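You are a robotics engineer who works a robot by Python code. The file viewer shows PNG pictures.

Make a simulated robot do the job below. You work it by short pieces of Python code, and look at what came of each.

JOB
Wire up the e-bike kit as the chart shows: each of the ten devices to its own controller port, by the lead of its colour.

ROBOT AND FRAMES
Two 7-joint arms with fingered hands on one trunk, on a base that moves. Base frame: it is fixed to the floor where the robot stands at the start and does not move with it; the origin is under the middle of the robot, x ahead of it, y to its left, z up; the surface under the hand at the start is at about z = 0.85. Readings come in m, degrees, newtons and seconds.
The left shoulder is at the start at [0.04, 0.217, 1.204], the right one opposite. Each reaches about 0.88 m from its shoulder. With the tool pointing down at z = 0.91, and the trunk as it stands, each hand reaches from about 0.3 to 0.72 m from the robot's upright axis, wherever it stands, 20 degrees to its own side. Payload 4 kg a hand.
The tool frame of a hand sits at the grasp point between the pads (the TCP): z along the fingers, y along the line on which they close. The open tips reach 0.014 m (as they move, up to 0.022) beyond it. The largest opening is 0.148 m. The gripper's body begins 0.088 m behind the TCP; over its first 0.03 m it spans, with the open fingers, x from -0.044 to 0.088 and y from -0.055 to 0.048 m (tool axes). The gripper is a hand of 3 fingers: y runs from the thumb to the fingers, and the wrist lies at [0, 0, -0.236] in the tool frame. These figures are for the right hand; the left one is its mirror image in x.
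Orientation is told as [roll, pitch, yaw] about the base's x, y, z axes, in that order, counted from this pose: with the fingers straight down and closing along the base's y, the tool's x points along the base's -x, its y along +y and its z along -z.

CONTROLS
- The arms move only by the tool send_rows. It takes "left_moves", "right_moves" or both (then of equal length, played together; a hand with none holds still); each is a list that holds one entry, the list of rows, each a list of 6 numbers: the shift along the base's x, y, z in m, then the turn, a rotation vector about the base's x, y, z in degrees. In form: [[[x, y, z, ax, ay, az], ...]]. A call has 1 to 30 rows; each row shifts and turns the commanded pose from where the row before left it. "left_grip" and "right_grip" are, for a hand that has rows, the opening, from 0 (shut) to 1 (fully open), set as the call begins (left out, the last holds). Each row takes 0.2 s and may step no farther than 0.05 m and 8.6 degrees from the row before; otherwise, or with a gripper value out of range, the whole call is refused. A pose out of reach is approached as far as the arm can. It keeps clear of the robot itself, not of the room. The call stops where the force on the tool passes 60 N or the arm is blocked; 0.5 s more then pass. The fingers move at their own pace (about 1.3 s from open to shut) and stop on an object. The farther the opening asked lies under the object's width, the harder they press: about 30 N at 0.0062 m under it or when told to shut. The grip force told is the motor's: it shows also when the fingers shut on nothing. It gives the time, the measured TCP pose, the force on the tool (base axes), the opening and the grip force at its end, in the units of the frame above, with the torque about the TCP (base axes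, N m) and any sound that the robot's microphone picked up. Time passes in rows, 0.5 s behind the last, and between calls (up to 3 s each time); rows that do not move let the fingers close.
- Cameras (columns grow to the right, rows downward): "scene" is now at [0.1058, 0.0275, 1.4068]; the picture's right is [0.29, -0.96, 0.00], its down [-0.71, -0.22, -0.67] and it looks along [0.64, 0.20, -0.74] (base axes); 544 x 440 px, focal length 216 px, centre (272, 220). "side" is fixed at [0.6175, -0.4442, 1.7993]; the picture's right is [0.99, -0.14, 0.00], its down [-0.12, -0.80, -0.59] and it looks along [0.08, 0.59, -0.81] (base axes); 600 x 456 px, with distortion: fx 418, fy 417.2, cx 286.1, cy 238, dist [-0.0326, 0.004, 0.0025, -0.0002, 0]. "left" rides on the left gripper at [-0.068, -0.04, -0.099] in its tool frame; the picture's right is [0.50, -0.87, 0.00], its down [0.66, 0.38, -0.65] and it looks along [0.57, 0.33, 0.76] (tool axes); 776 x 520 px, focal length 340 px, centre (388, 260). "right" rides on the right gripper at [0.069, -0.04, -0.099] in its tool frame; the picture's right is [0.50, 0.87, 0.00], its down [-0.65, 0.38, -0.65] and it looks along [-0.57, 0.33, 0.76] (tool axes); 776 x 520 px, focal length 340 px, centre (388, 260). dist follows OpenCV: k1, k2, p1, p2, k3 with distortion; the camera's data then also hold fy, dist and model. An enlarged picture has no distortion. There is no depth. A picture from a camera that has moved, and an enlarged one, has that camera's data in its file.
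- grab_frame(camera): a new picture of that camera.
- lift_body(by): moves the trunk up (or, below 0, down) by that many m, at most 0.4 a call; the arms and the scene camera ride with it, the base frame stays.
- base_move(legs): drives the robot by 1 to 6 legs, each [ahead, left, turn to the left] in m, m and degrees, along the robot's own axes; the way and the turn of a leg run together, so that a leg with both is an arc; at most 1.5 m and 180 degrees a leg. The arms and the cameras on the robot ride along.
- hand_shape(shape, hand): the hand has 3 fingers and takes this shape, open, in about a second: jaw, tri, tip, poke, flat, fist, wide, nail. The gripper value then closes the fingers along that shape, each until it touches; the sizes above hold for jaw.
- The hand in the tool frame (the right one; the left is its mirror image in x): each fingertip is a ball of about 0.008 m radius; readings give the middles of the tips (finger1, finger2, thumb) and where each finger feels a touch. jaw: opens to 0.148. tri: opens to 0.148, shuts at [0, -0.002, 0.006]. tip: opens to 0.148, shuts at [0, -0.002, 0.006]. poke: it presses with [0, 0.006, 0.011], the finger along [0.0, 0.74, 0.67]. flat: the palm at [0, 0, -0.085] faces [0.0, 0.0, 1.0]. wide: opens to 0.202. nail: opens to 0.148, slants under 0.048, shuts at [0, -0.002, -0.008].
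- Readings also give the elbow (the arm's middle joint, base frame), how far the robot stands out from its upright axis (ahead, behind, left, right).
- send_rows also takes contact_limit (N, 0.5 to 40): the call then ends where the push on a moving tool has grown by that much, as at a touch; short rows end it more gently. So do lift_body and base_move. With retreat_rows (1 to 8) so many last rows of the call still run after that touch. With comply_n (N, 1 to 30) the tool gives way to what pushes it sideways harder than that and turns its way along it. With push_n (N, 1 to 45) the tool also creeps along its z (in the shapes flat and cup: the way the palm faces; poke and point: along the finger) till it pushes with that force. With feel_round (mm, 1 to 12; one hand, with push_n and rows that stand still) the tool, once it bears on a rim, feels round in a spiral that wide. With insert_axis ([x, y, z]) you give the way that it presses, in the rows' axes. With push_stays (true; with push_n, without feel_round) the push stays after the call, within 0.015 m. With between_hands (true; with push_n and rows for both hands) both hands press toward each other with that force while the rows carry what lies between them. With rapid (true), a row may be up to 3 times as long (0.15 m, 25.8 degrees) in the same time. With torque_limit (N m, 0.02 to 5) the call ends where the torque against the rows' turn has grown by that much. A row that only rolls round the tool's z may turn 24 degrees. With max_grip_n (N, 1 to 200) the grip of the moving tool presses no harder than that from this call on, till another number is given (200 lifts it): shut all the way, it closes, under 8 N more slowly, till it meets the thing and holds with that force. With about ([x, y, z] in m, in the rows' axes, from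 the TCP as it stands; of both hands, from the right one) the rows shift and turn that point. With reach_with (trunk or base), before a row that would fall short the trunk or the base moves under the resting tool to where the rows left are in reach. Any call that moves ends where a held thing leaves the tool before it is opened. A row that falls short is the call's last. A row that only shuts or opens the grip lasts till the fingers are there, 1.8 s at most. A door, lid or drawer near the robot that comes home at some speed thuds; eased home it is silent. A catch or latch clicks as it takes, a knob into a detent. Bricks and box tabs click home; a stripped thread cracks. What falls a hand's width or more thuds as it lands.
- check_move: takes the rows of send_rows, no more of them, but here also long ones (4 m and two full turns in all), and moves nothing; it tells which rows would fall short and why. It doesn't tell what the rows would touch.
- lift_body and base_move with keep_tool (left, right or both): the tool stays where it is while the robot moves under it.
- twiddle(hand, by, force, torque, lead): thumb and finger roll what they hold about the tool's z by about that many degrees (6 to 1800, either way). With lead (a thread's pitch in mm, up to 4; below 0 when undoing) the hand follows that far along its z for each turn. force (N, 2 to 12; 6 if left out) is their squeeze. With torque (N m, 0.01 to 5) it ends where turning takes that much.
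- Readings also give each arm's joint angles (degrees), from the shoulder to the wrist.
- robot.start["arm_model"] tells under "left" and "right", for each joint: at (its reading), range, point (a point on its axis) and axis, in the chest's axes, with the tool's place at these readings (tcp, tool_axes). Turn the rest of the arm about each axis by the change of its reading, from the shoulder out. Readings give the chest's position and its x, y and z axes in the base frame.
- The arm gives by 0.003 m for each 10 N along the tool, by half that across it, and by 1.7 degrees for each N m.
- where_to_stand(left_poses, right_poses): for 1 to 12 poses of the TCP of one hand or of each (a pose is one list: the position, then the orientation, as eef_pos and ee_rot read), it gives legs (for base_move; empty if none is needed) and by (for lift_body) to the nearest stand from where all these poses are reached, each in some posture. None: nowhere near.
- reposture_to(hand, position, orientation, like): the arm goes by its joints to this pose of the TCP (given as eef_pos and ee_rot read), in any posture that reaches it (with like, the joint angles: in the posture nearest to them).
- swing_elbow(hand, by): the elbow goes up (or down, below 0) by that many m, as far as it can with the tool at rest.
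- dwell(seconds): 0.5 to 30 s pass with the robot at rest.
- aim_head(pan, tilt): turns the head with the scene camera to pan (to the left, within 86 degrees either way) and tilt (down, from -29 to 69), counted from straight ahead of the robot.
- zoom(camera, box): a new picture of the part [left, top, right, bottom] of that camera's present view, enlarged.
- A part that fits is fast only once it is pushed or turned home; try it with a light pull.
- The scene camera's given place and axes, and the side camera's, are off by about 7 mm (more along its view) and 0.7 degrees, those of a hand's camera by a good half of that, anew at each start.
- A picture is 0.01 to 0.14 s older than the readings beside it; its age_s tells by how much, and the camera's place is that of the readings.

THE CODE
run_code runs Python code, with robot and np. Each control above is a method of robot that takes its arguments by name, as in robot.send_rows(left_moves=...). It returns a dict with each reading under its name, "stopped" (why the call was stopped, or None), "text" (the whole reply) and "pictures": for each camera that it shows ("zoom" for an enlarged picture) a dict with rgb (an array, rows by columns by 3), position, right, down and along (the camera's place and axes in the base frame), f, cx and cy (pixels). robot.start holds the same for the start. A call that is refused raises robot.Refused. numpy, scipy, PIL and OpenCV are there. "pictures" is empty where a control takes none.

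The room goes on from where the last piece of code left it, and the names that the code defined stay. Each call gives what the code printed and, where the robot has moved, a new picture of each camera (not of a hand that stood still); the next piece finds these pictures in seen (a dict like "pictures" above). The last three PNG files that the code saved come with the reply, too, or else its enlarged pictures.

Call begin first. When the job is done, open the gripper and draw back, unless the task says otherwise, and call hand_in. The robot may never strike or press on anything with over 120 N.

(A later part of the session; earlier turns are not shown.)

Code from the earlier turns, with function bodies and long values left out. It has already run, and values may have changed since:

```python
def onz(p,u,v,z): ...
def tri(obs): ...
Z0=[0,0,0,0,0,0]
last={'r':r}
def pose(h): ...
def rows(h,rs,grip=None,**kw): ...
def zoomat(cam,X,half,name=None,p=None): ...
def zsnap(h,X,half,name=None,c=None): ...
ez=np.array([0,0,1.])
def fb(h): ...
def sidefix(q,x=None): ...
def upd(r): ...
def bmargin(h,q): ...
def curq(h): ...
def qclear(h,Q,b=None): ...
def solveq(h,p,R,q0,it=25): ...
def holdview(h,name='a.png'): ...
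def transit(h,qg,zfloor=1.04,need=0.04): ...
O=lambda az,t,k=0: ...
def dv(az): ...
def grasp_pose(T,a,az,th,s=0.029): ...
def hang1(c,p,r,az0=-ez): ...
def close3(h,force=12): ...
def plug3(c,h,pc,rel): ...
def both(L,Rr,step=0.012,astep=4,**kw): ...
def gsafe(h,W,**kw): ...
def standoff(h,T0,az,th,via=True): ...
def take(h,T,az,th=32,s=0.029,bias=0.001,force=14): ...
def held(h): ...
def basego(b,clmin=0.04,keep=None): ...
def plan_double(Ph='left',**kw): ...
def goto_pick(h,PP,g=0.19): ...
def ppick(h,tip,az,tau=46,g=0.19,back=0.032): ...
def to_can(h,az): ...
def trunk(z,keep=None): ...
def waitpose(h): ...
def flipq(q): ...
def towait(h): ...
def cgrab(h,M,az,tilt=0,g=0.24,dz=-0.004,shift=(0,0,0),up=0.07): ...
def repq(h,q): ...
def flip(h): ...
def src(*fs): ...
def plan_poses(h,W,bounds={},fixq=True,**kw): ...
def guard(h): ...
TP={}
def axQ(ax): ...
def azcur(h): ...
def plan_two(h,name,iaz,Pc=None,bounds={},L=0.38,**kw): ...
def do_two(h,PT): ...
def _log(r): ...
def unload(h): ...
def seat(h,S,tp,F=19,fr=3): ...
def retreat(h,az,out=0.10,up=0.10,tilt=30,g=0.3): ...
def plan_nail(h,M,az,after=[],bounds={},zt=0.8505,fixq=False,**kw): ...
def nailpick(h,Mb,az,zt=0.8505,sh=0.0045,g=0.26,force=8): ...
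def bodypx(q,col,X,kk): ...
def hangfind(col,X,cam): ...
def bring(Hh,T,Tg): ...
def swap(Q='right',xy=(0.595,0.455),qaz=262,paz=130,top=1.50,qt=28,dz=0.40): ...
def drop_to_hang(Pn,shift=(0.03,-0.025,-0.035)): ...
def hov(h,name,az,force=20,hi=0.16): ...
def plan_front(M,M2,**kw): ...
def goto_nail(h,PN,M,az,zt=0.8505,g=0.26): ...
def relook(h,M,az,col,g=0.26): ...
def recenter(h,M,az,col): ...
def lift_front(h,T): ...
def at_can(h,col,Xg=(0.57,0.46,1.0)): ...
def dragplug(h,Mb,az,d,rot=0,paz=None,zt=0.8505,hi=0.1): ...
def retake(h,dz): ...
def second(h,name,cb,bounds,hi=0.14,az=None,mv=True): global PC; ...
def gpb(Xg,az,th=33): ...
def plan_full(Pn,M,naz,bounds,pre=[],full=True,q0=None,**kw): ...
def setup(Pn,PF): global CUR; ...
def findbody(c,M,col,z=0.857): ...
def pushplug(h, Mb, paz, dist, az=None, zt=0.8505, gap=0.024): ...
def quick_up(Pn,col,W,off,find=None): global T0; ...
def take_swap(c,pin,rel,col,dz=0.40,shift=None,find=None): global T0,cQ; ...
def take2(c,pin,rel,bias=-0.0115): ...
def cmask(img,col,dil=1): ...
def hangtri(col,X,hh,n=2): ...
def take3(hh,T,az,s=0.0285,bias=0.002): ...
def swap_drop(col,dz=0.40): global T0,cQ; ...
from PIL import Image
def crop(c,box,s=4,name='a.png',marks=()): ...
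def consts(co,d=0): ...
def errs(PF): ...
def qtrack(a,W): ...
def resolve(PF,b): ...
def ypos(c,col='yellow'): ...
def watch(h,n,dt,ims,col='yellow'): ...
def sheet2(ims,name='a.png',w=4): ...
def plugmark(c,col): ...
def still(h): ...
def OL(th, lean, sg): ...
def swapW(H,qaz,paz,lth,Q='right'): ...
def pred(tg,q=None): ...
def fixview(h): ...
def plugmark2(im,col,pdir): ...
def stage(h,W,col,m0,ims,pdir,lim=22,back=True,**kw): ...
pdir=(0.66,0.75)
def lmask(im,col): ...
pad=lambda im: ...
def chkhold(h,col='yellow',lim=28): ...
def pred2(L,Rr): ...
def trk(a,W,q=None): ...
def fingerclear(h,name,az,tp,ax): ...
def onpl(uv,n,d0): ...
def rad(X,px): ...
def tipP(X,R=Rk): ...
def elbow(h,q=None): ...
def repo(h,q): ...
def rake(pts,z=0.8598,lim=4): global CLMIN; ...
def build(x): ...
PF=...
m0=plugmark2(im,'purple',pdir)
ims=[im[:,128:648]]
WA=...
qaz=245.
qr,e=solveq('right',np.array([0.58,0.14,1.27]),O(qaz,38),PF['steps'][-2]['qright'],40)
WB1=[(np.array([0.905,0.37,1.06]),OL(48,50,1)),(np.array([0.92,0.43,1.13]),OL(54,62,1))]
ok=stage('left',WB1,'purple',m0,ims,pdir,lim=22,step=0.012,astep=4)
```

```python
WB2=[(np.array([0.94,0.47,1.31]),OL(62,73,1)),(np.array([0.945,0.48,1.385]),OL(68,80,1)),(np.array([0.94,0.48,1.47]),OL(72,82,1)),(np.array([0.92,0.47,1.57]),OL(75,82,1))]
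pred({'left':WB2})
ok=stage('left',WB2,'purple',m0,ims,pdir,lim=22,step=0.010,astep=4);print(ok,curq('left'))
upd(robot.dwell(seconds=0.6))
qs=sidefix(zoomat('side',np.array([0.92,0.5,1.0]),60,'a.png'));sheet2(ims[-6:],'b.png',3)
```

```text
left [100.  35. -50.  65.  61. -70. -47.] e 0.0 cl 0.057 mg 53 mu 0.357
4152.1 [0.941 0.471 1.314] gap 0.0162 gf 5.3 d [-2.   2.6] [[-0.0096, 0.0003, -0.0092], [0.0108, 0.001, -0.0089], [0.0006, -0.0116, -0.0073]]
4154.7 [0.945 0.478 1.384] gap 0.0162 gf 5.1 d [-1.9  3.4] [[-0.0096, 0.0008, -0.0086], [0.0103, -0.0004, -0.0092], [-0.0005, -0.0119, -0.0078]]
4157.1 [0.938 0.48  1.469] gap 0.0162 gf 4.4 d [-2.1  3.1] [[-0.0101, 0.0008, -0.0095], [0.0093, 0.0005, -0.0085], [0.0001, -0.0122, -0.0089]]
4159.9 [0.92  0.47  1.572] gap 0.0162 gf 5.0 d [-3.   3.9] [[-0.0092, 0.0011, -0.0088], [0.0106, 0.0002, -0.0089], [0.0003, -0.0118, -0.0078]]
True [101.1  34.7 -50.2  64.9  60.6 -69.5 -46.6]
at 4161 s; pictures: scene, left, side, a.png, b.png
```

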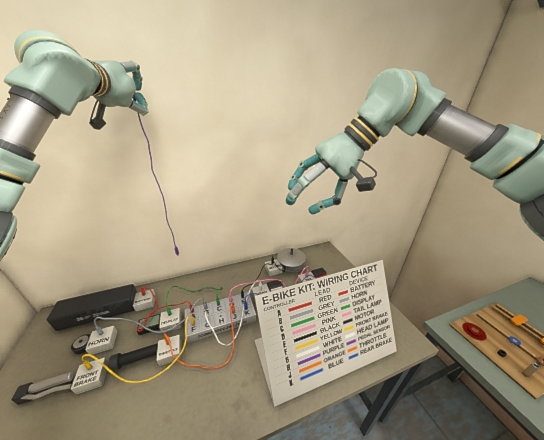

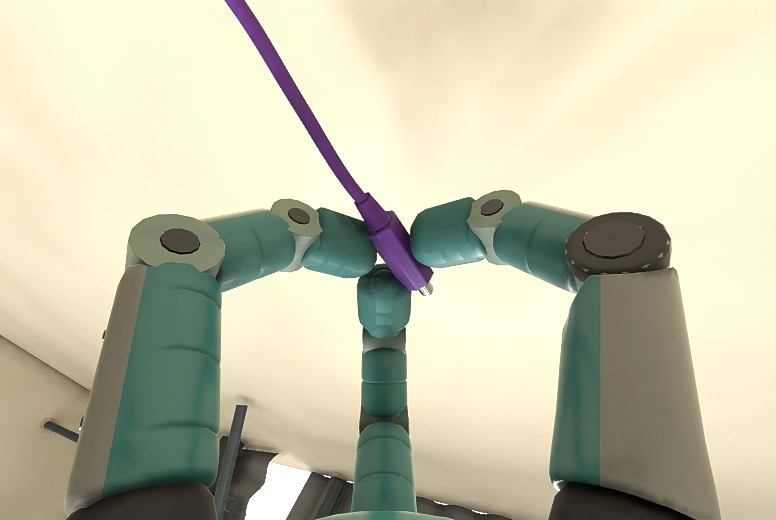

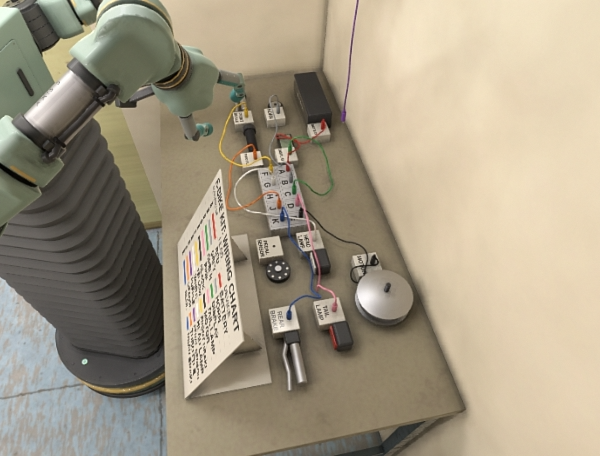

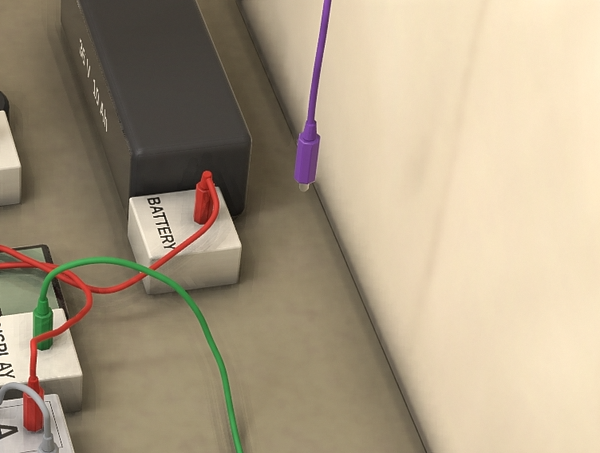

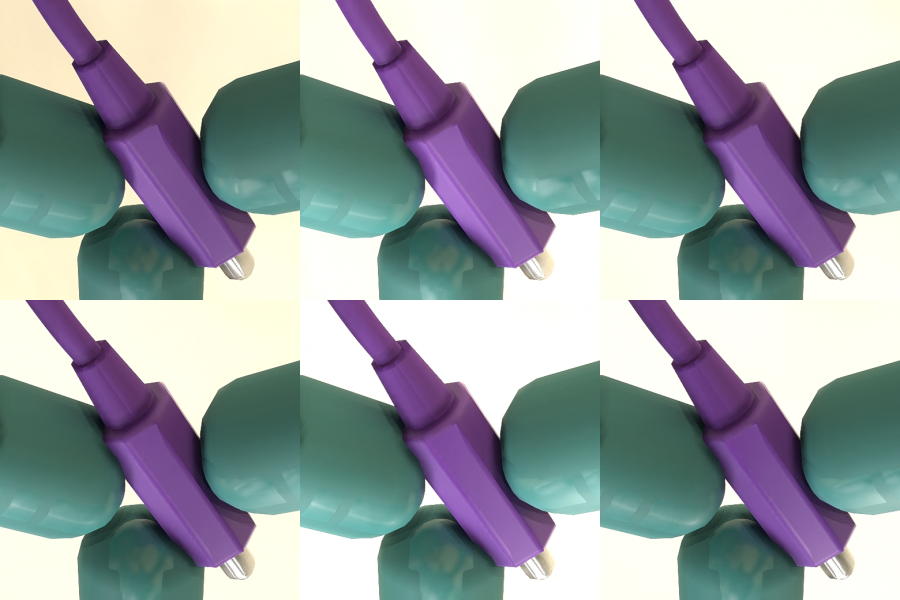

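```python
H=np.array([0.68,0.39,1.02]);qaz=244.
WL=[(np.array([0.80,0.43,1.572]),OL(69,82,1)),(H+[0,-0.005,0.545],OL(63,82,1))];WR=[(np.array([0.61,0.2,1.32]),O(qaz,36)),(H+dv(qaz)*0.115+[0,0,0.18],O(qaz,34))]
Pg,Rg=grasp_pose(H,-ez,qaz,33)
if pred2(WL+[WL[-1]],WR+[(Pg,Rg)]):
    both([WL[0]],[WR[0]],step=0.009,astep=3);ok=chkhold('left','purple')
    if ok: both([WL[1]],[WR[1]],step=0.009,astep=3);upd(robot.dwell(seconds=1.5));print(chkhold('left','purple'))
    T0=hangfind('purple',H+[0,0,0.02],'right');ql=zsnap('right',T0+[0,0,0.02],130,'a.png')
```

```text
[ 0.103  0.194  0.28  48.921 38.521  0.   ] dist 0.391 [100.  43. -51.  95.  71. -87. -26.] [107.  26. -85.  83. -87.  84. 133.]
[ 0.124  0.089  0.172 27.187 25.28   0.   ] dist 0.381 [109.  47. -59. 117.  82. -97.  -4.] [ 95.  16. -86.  85. -99.  74. 147.]
[ 0.124  0.031  0.17  27.188 19.391  0.   ] dist 0.511 [112.  48. -63. 117.  81. -94.  -3.] [  77.   -4.  -84.   62. -113.   69.  142.]
4164.9 gap 0.0159 gf 4.4 d [-6.3  4.8] [[-0.0102, 0.0008, -0.009], [0.0105, -0.0005, -0.0091], [-0.0001, -0.0116, -0.0086]]
4171.3 gap 0.0159 gf 4.7 d [-7.   5.5] [[-0.01, 0.0006, -0.0086], [0.0099, 0.0003, -0.0085], [0.0009, -0.0117, -0.0081]]
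True
hang [0.6862 0.4031 1.0241] [0.001, 0.001]
at 4172 s; pictures: scene, right, left, side, a.png
```

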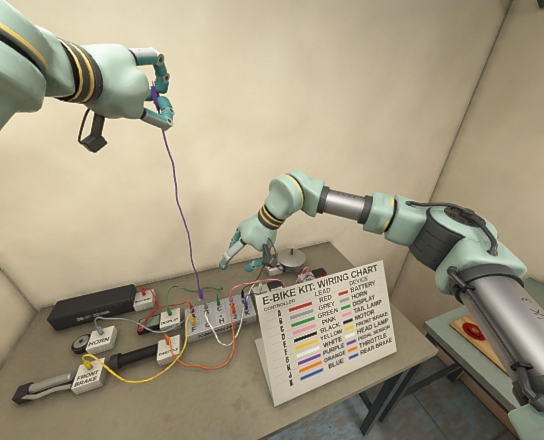

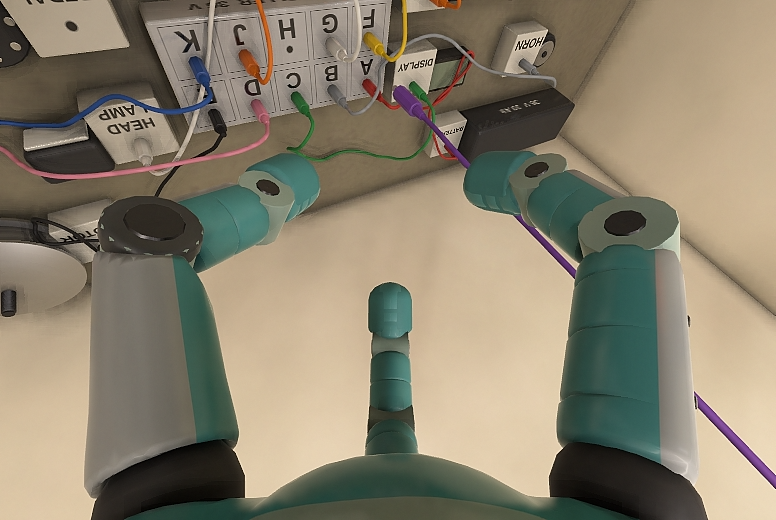

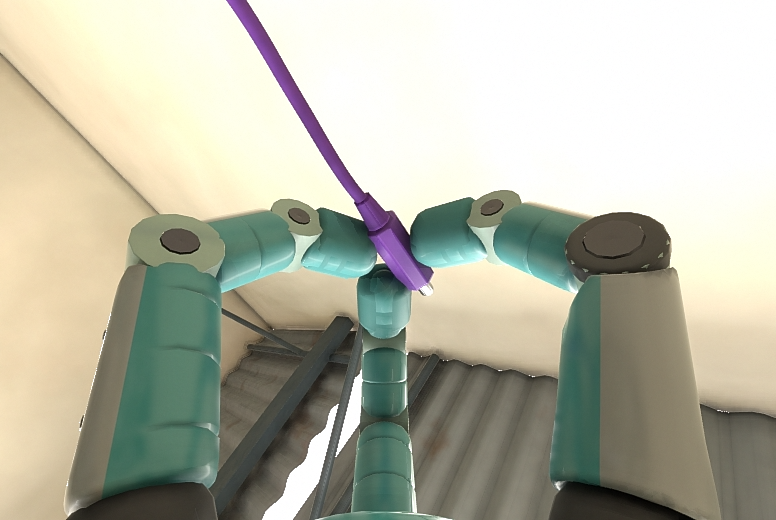

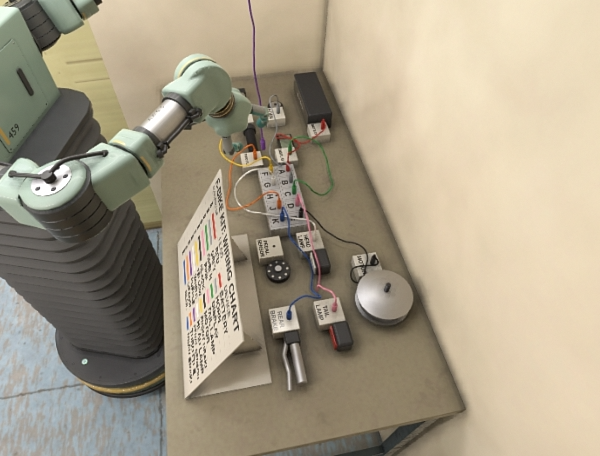

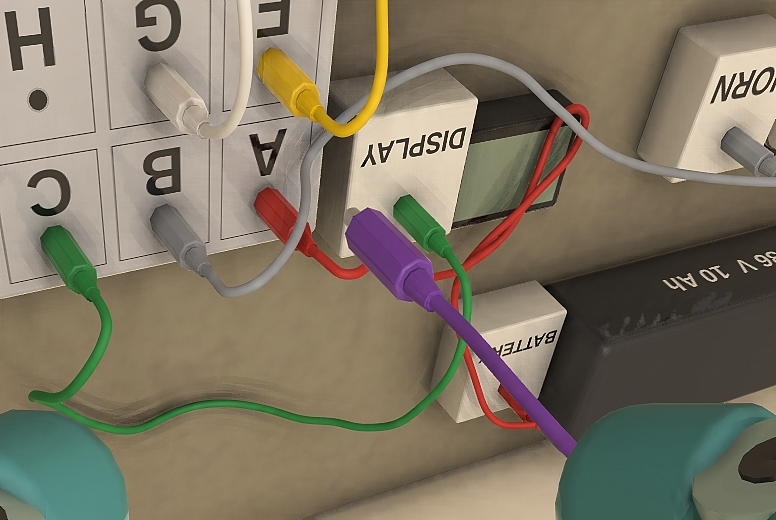

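```python
T1,a1=hang1(ql,(354,217),(433,301));cW=ql
Ts=hangtri('purple',T0+[0,0,0.02],'right',n=1)
Tm=(T0+T1)/2
c=standoff('right',Tm,qaz,33,via=False);print(chkhold('left','purple'))
qs=sidefix(zoomat('side',Tm+[0,0,0.02],30,'b.png'))
```

```text
1view [0.6935 0.4122 1.0069] [ 0.0037 -0.0035 -1.    ]
tri [0.6777 0.3988 1.0137] [0.006, 0.006]
right [  83.    1.  -85.   69. -109.   70.  145.] e 0.0 cl 0.04 mg 24 mu 0.168
4177.9 gap 0.0159 gf 5.2 d [-7.   5.6] [[-0.0098, 0.0013, -0.0091], [0.0101, 0.0, -0.0102], [-0.0002, -0.012, -0.0078]]
True
at 4178 s; pictures: scene, right, side, a.png, b.png
```

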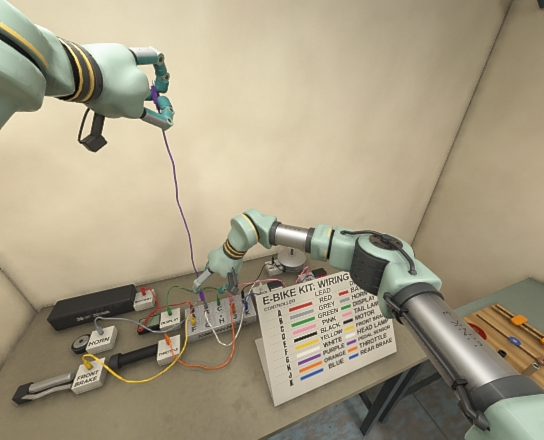

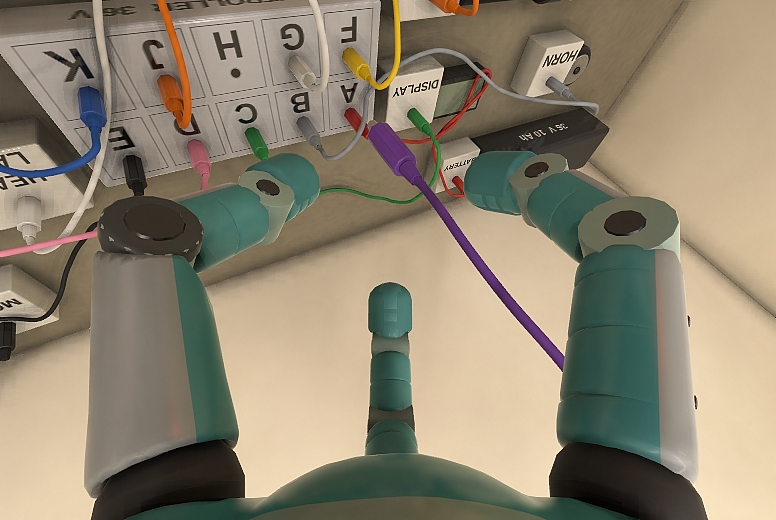

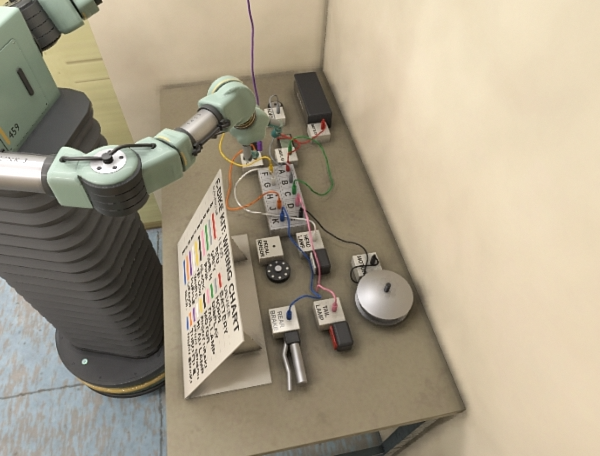

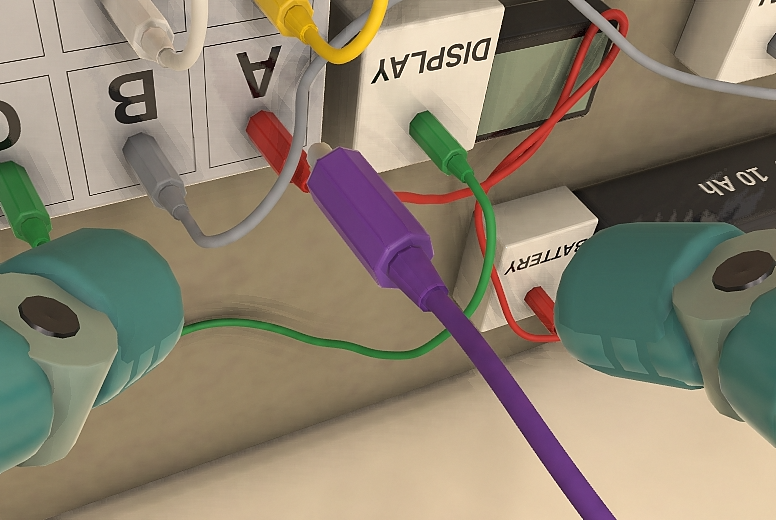

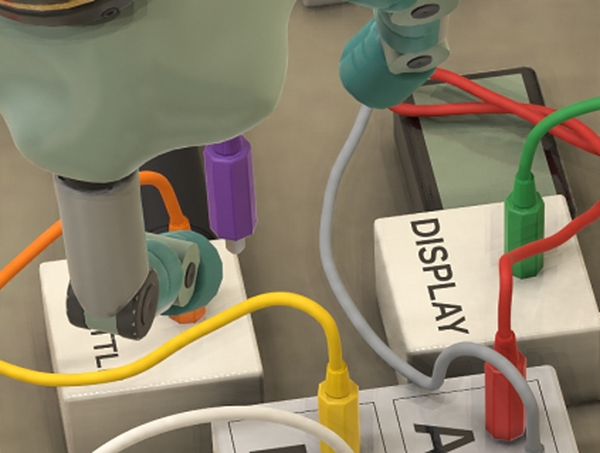

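```python
T,a=hang1(c,(320,155),(433,299));print(T-T1,T-T0,T-Ts,tri([(qs,235,244),(c,320,155)]))
z=0.75*T[2]+0.25*T1[2];T2=onz(c,320,155,z+0.00275)-[0,0,0.00275];print(T2)
cQ=take('right',T2,qaz,33,s=0.0295);print(chkhold('left','purple'),held('right'))
```

```text
1view [0.6738 0.3981 1.0203] [-0.0006  0.0007 -1.    ]
[-0.0198 -0.0141  0.0133] [-0.0124 -0.0049 -0.0038] [-0.0039 -0.0007  0.0065] (array([0.676 , 0.3984, 1.0139]), [0.0051, 0.0051])
[0.6763 0.4001 1.0169]
right [  79.   -5.  -87.   62. -110.   66.  144.] e 0.0 cl 0.038 mg 18 mu 0.195
  gap 0.014 gf 9.7 F [1.3, 0.6, 0.0] tips [[0.0104, 0.0056, 0.0044], [-0.0093, 0.0055, 0.0043], [0.0004, -0.0137, 0.0051]] touch [[0.0059, 0.0033, 0.0035], [-0.0038, 0.0029, 0.003], [0.0011, -0.0091, 0.0061]]
4191.2 gap 0.0159 gf 5.0 d [-7.1  5.7] [[-0.0099, 0.0012, -0.009], [0.0095, 0.0001, -0.0091], [-0.0002, -0.0118, -0.0088]]
True True
at 4191 s; pictures: scene, right, side, a.png
```

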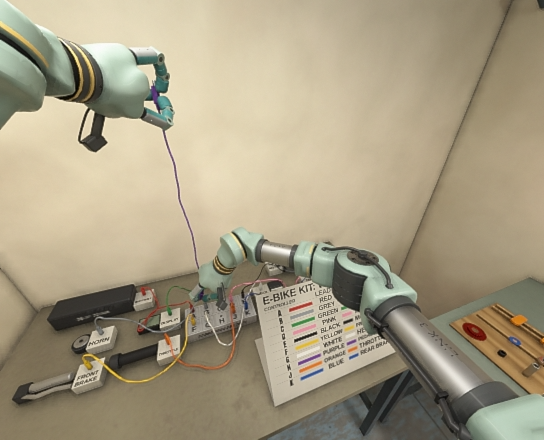

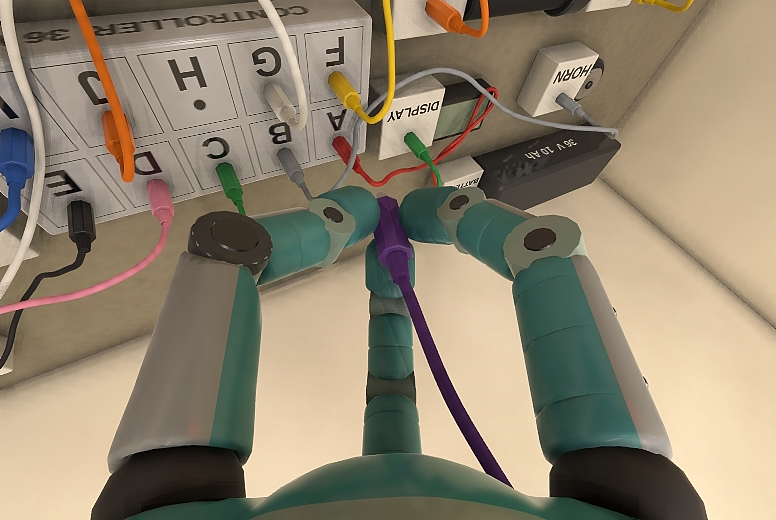

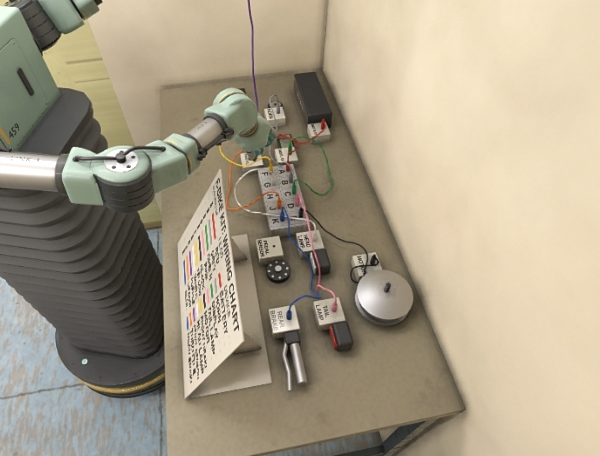

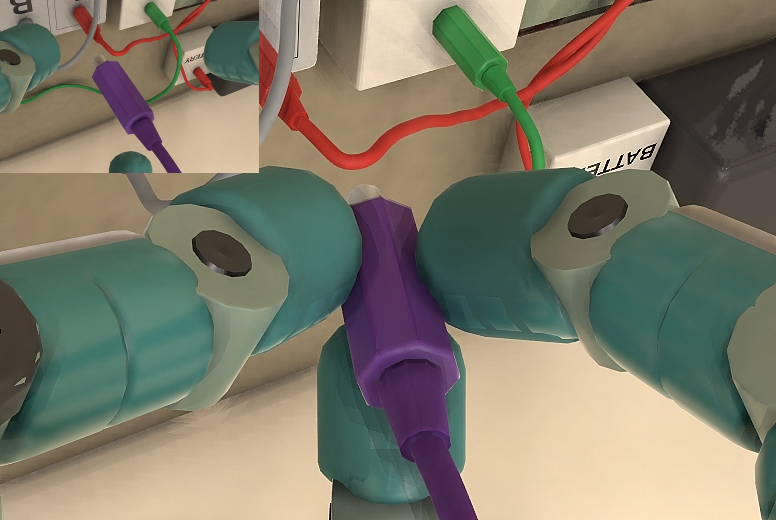

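```python
TP['right']=plug3(cQ,'right',(364,201),(425,446))
rows('right',[Z0]*5,grip=0,max_grip_n=17);fb('right');cQ=holdview('right','a.png');print(chkhold('left','purple'))
```

```text
tp [ 0.002  -0.0059  0.028 ] ax [ 0.0312 -0.2085  0.9775] theta 12.2 grip from tip 0.0244 [-0.   0.2  0.2  0. ]
  gap 0.0135 gf 12.5 F [0.3, -0.2, -0.5] tips [[0.0104, 0.0056, 0.0044], [-0.0093, 0.0055, 0.0043], [0.0004, -0.0137, 0.0051]] touch [[0.0064, 0.0032, 0.0043], [-0.0042, 0.0019, 0.0027], [0.0013, -0.008, 0.0059]]
4192.3 gap 0.0159 gf 5.4 d [-7.3  5.6] [[-0.0097, 0.0007, -0.0092], [0.0098, 0.0003, -0.0092], [0.0004, -0.012, -0.0077]]
True
at 4192 s; pictures: scene, side, a.png
```

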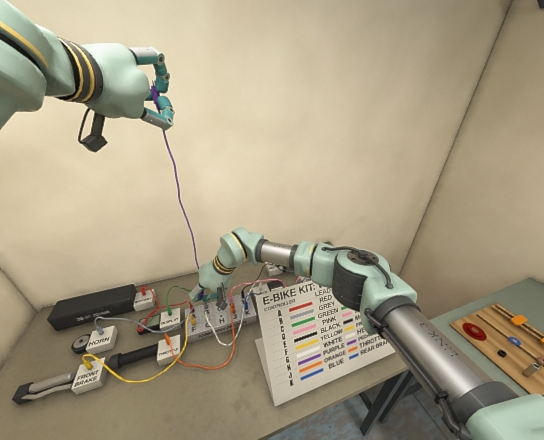

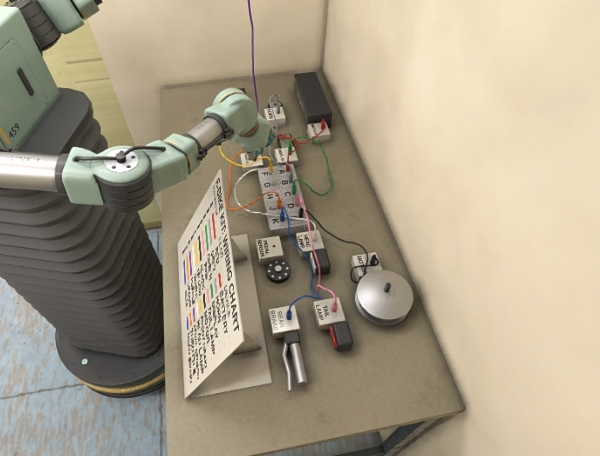

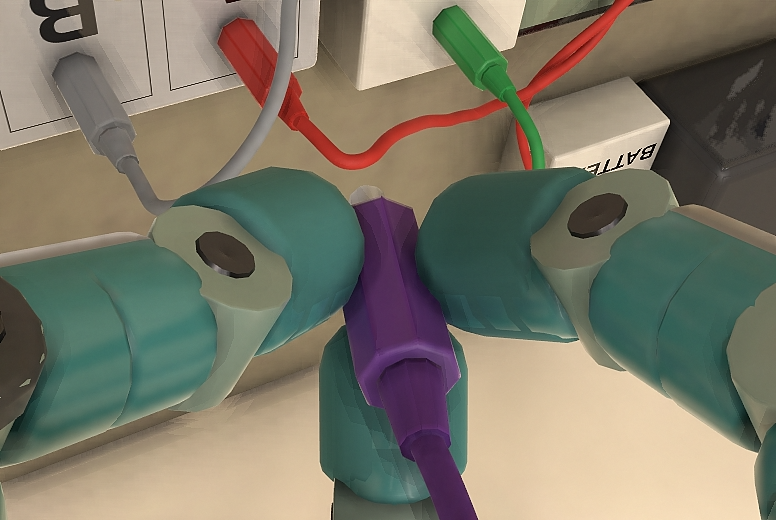

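```python
P,R=pose('right')
for g in [0.12,0.2,0.34]: rows('right',[Z0]*2,grip=g)
gsafe('right',[(P+[0,0,0.0055]+dv(qaz)*0.001,R)],step=0.003);upd(robot.dwell(seconds=1.0));c0=holdview('right','b.png');close3('right',14);cQ=holdview('right','a.png');print(chkhold('left','purple'))
```

```text
right [  80.   -4.  -89.   63. -107.   64.  145.] e 0.0 cl 0.052 mg 19 mu 0.209
  gap 0.0169 gf 14.3 F [0.9, 0.2, 0.5] tips [[0.01, 0.0053, 0.004], [-0.0098, 0.0057, 0.0048], [-0.0001, -0.0116, 0.004]] touch [[0.0055, 0.0033, 0.0036], [-0.0068, 0.0032, 0.0026], [-0.0001, -0.0067, 0.0047]]
4204.4 gap 0.0159 gf 5.3 d [-7.1  5.8] [[-0.0102, 0.0016, -0.009], [0.0098, 0.0007, -0.0098], [0.0001, -0.0127, -0.0073]]
True
at 4204 s; pictures: scene, right, side, b.png, a.png
```

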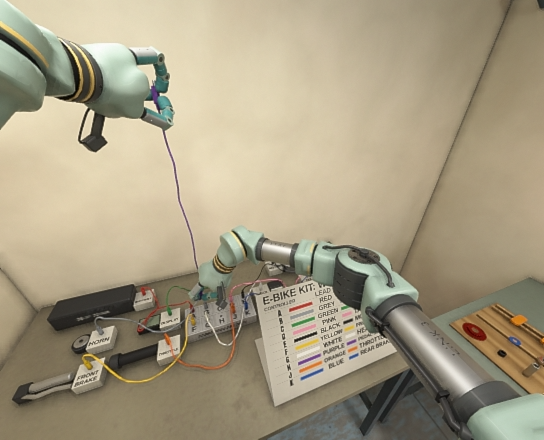

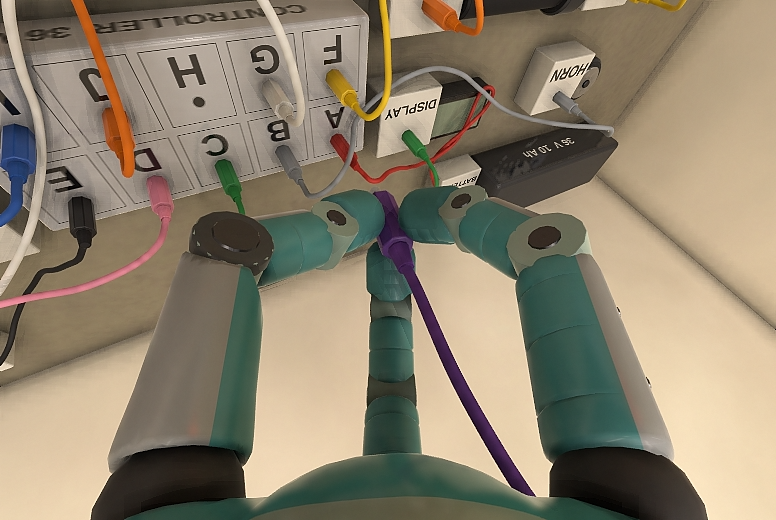

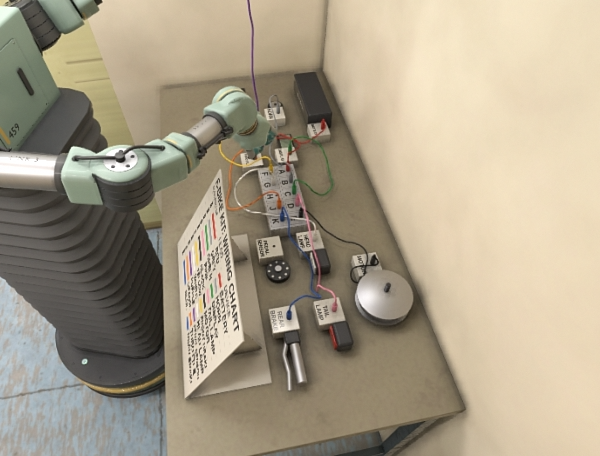

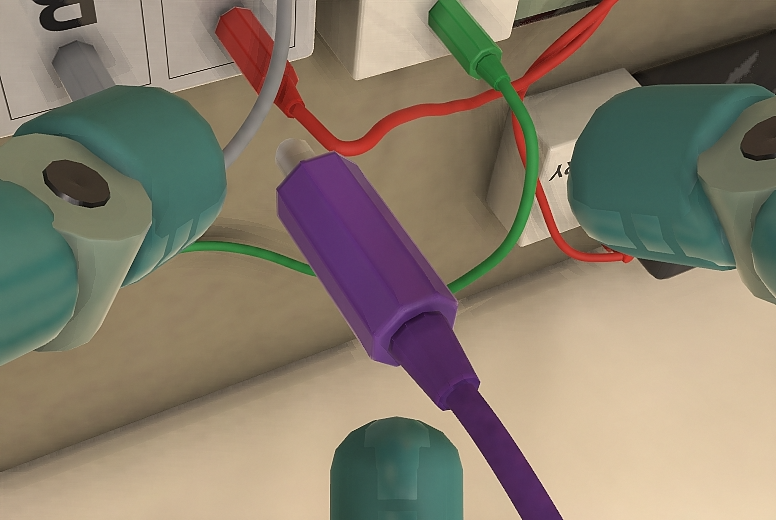

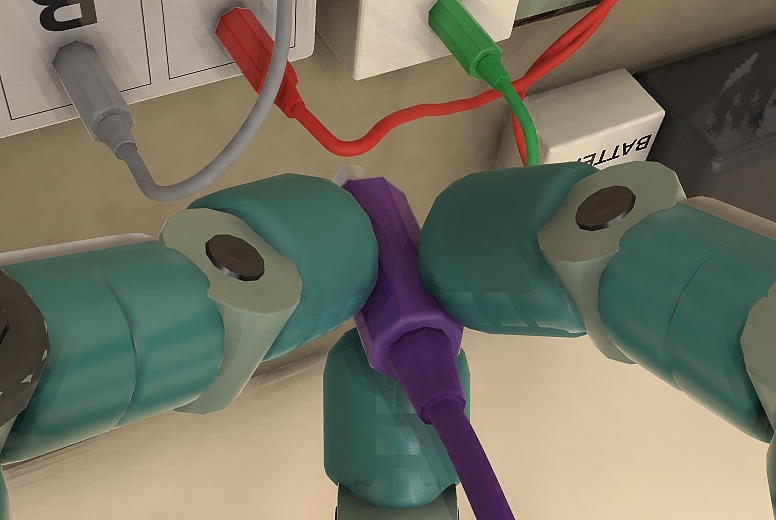

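```python
TP['right']=plug3(cQ,'right',(350,181),(442,408))
paz=128.;Pr=pose('right')[0];print(Pr,pose('left')[0],curq('left'))
Qs=[(np.array([0.675,0.37,1.13]),O(qaz,33)),(np.array([0.665,0.32,1.22]),O(qaz,33)),(np.array([0.66,0.28,1.33]),O(qaz,33)),(np.array([0.65,0.31,1.44]),O(qaz,36)),(np.array([0.63,0.38,1.52]),O(qaz,38))]
Ps=[(np.array([0.68,0.45,1.53]),OL(64,76,1)),(np.array([0.68,0.51,1.45]),OL(68,64,1)),(np.array([0.67,0.55,1.34]),OL(78,42,1)),(np.array([0.64,0.51,1.22]),O(106,16)),(np.array([0.61,0.45,1.125]),O(paz,28))]
print(pred2(Ps,Qs))
```

```text
tp [ 0.0002 -0.0082  0.0332] ax [-0.0148 -0.2978  0.9545] theta 17.3 grip from tip 0.0306 [-0.   1.6  1.4  0.5]
[0.6732 0.3969 1.0566] [0.6782 0.386  1.5663] [ 106.6   43.9  -53.4  116.7   83.1 -103.1   -3.3]
[ 0.125  0.048  0.172 24.868 19.877  0.   ] dist 0.408 [110.  57. -60. 119.  90. -94.  -9.] [  85.   -0.  -83.   67. -109.   74.  143.]
[ 0.127  0.076  0.171 22.114 24.006  0.   ] dist 0.299 [109.  67. -66. 122.  99. -96. -11.] [  95.    7.  -81.   71. -102.   81.  140.]
[ 0.123  0.142  0.19  21.963 30.122  0.   ] dist 0.27 [ 112.   68.  -80.  121.  112. -109.    1.] [108.   9. -84.  64. -91.  89. 131.]
[ 0.13   0.131  0.158 25.944 25.141  0.   ] dist 0.297 [ 104.   62.  -89.  103.  137. -104.   18.] [119.   2. -85.  49. -83.  97. 124.]
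[ 0.14   0.08   0.135 18.823 11.226  0.   ] dist 0.402 [ 83.  64. -81. 125.  99. -81.  51.] [128. -12. -86.  27. -81. 107. 117.]
True
at 4204 s; pictures: none, as the robot has not moved
```

```python
Qs[3]=(np.array([0.645,0.29,1.44]),O(qaz,36));Qs[4]=(np.array([0.63,0.345,1.515]),O(qaz,40));Ps[3]=(np.array([0.645,0.49,1.22]),O(106,16));Ps[4]=(np.array([0.62,0.415,1.12]),O(paz,28))
if pred2(Ps,Qs):
    r=both(Ps[:3],Qs[:3],step=0.014,astep=4);print(chkhold('left','purple'),held('right'),curq('left'))
    r=both(Ps[3:],Qs[3:],step=0.014,astep=4);print(chkhold('left','purple'),held('right'),curq('left'),curq('right'))
Image.fromarray(ims[-1]).save('a.png')
```

```text
[ 0.125  0.048  0.172 24.868 19.877  0.   ] dist 0.408 [110.  57. -60. 119.  90. -94.  -9.] [  85.   -0.  -83.   67. -109.   74.  143.]
[ 0.127  0.076  0.171 22.114 24.006  0.   ] dist 0.299 [109.  67. -66. 122.  99. -96. -11.] [  95.    7.  -81.   71. -102.   81.  140.]
[ 0.123  0.142  0.19  21.963 30.122  0.   ] dist 0.27 [ 112.   68.  -80.  121.  112. -109.    1.] [108.   9. -84.  64. -91.  89. 131.]
[ 0.132  0.137  0.158 26.071 28.253  0.   ] dist 0.297 [ 104.   59.  -89.  102.  136. -103.   20.] [119.   5. -85.  52. -83.  97. 124.]
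[ 0.13   0.098  0.133 21.754 20.084  0.   ] dist 0.401 [ 83.  58. -82. 122.  97. -82.  55.] [126.  -3. -84.  40. -80. 101. 123.]
4209.7 gap 0.0159 gf 5.0 d [-3.   5.3] [[-0.011, 0.001, -0.0091], [0.0103, -0.0002, -0.0087], [0.0006, -0.0115, -0.0077]]
True True [ 102.9   65.3  -67.2  120.9  114.7 -117.2    5.3]
4215.7 gap 0.0159 gf 5.1 d [-5.4 11.6] [[-0.0103, 0.0009, -0.0088], [0.0086, -0.0002, -0.0079], [0.0004, -0.0126, -0.0076]]
True True [ 80.   56.7 -78.2 122.6  96.9 -84.5  56. ] [124.8  -2.1 -79.3  40.8 -85.  102.6 122.8]
at 4216 s; pictures: scene, right, left, side, a.png
```

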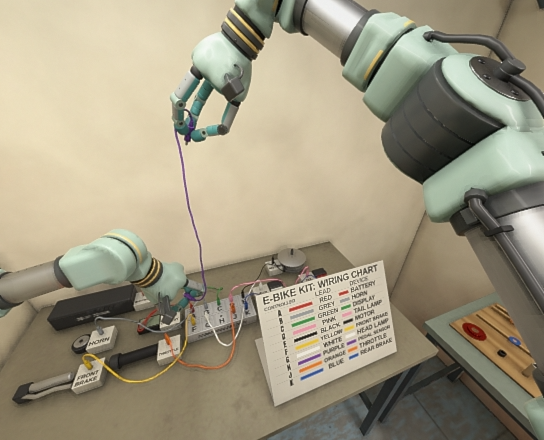

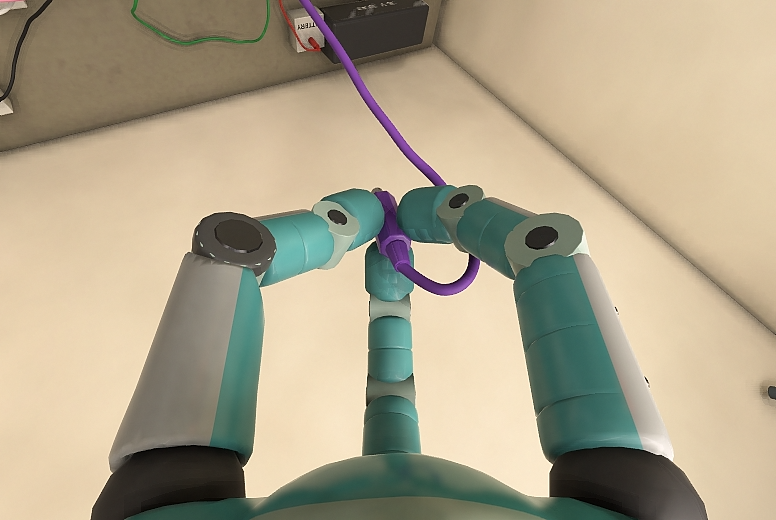

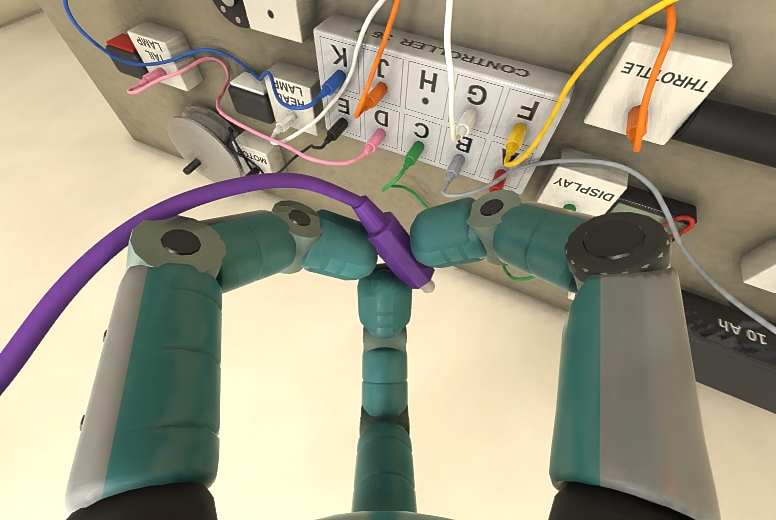

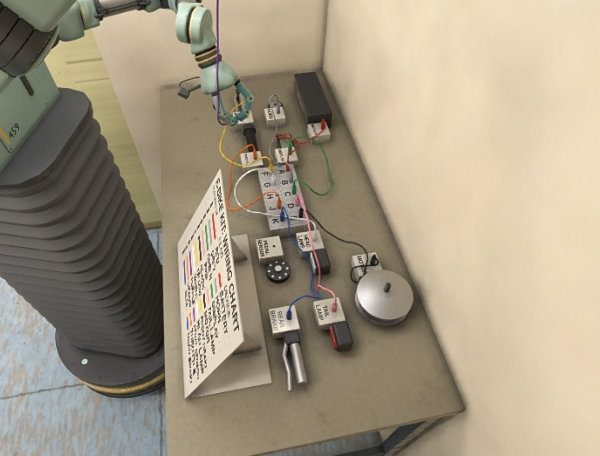

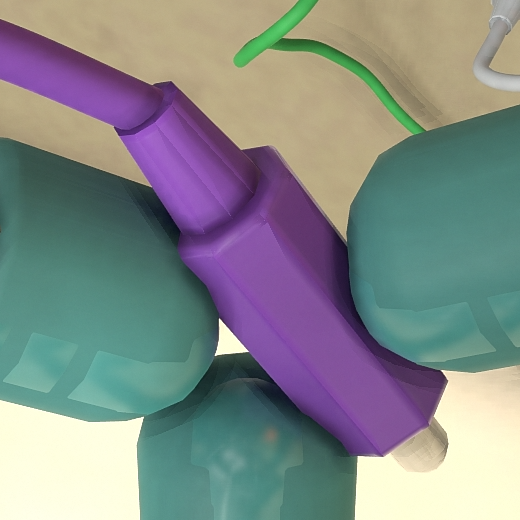

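```python
for g in [0.16,0.24,0.36]: rows('left',[Z0]*3,grip=g)
fb('left');P,R=pose('left')
gsafe('left',[(P+dv(paz)*0.07+[0,0,0.02],R)],step=0.006,contact_limit=2);fb('left')
upd(robot.hand_shape(shape='jaw',hand='left'));rows('left',[Z0]*5,grip=0.42);upd(robot.dwell(seconds=3));guard('right')
T0=hangfind('purple',pose('right')[0]+[0,0.02,-0.44],'side');print(pose('left')[0])
```

```text
gap 0.0516 gf 0.1 F [0.4, -0.7, 0.0] tips [[-0.03, 0.0177, -0.0046], [0.0299, 0.0169, -0.0055], [0.0001, -0.0342, -0.0054]] touch None
left [ 80.  69. -76. 133. 102. -84.  54.] e 0.0 cl 0.121 mg 11 mu 0.184
  gap 0.0516 gf 0.1 F [0.0, -0.3, -0.3] tips [[-0.03, 0.0177, -0.0046], [0.0299, 0.0169, -0.0055], [0.0001, -0.0342, -0.0054]] touch None
hang [0.6271 0.379  1.0597] [0.006, 0.006]
[0.5758 0.4686 1.1383]
at 4230 s; pictures: scene, left, side, 3605_zoom.png, 3607_zoom.png
```

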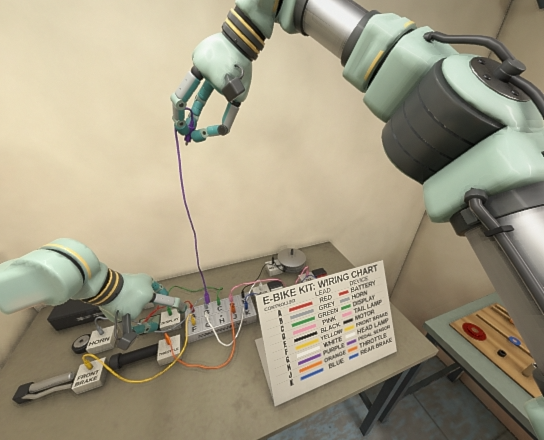

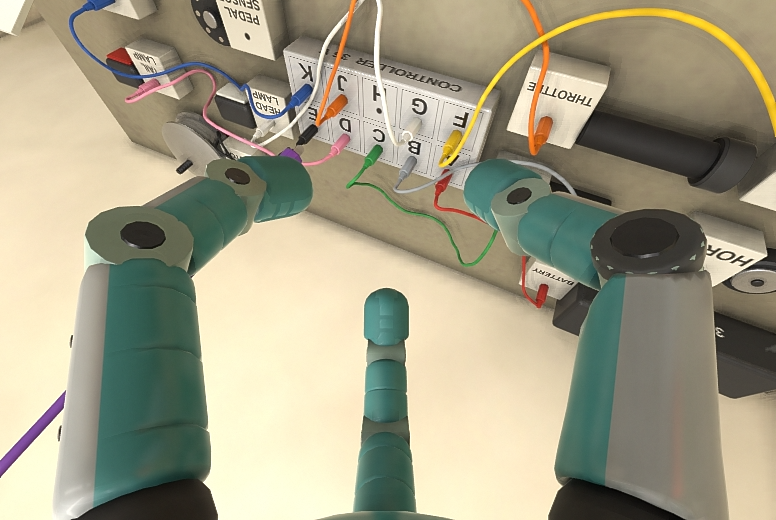

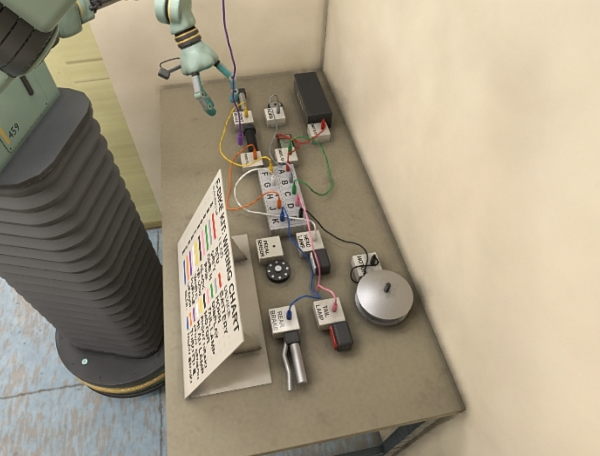

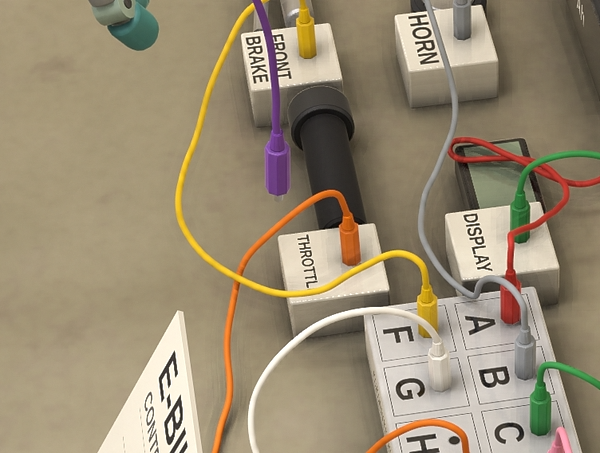

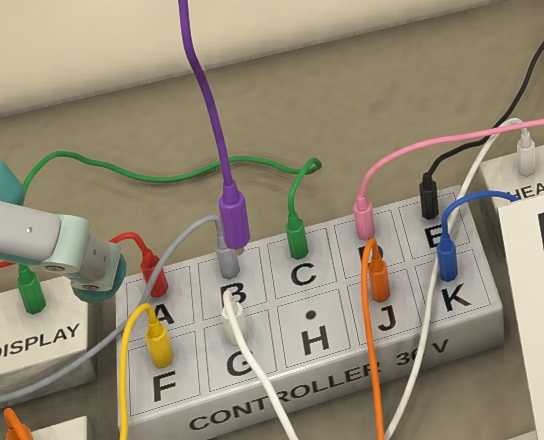

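```python
P,R=pose('right');gsafe('right',[(P+[0.02,0.0,-0.02],R)],step=0.004);T0=T0+[0.02,0,-0.02]
c=standoff('left',T0,paz,33,via=False);upd(robot.dwell(seconds=2))
T=hangtri('purple',T0+[0,0,0.022],'left',n=2)
c=zsnap('left',T+[0,0,0.025],150,'a.png');qs=sidefix(zoomat('side',T+[0,0,0.02],30,'b.png'));print(curq('left'))
```

```text
right [123.  -5. -81.  36. -84. 101. 120.] e 0.0 cl 0.107 mg 18 mu 0.191
left [ 76.  61. -75. 126.  92. -79.  54.] e 0.0 cl 0.129 mg 15 mu 0.178
tri [0.643  0.3723 1.0403] [0.0033, 0.0033]
tri [0.6434 0.3723 1.0404] [0.0032, 0.0032]
[ 77.8  59.5 -76.3 125.6  92.4 -80.6  55.5]
at 4238 s; pictures: scene, right, left, side, a.png, b.png
```

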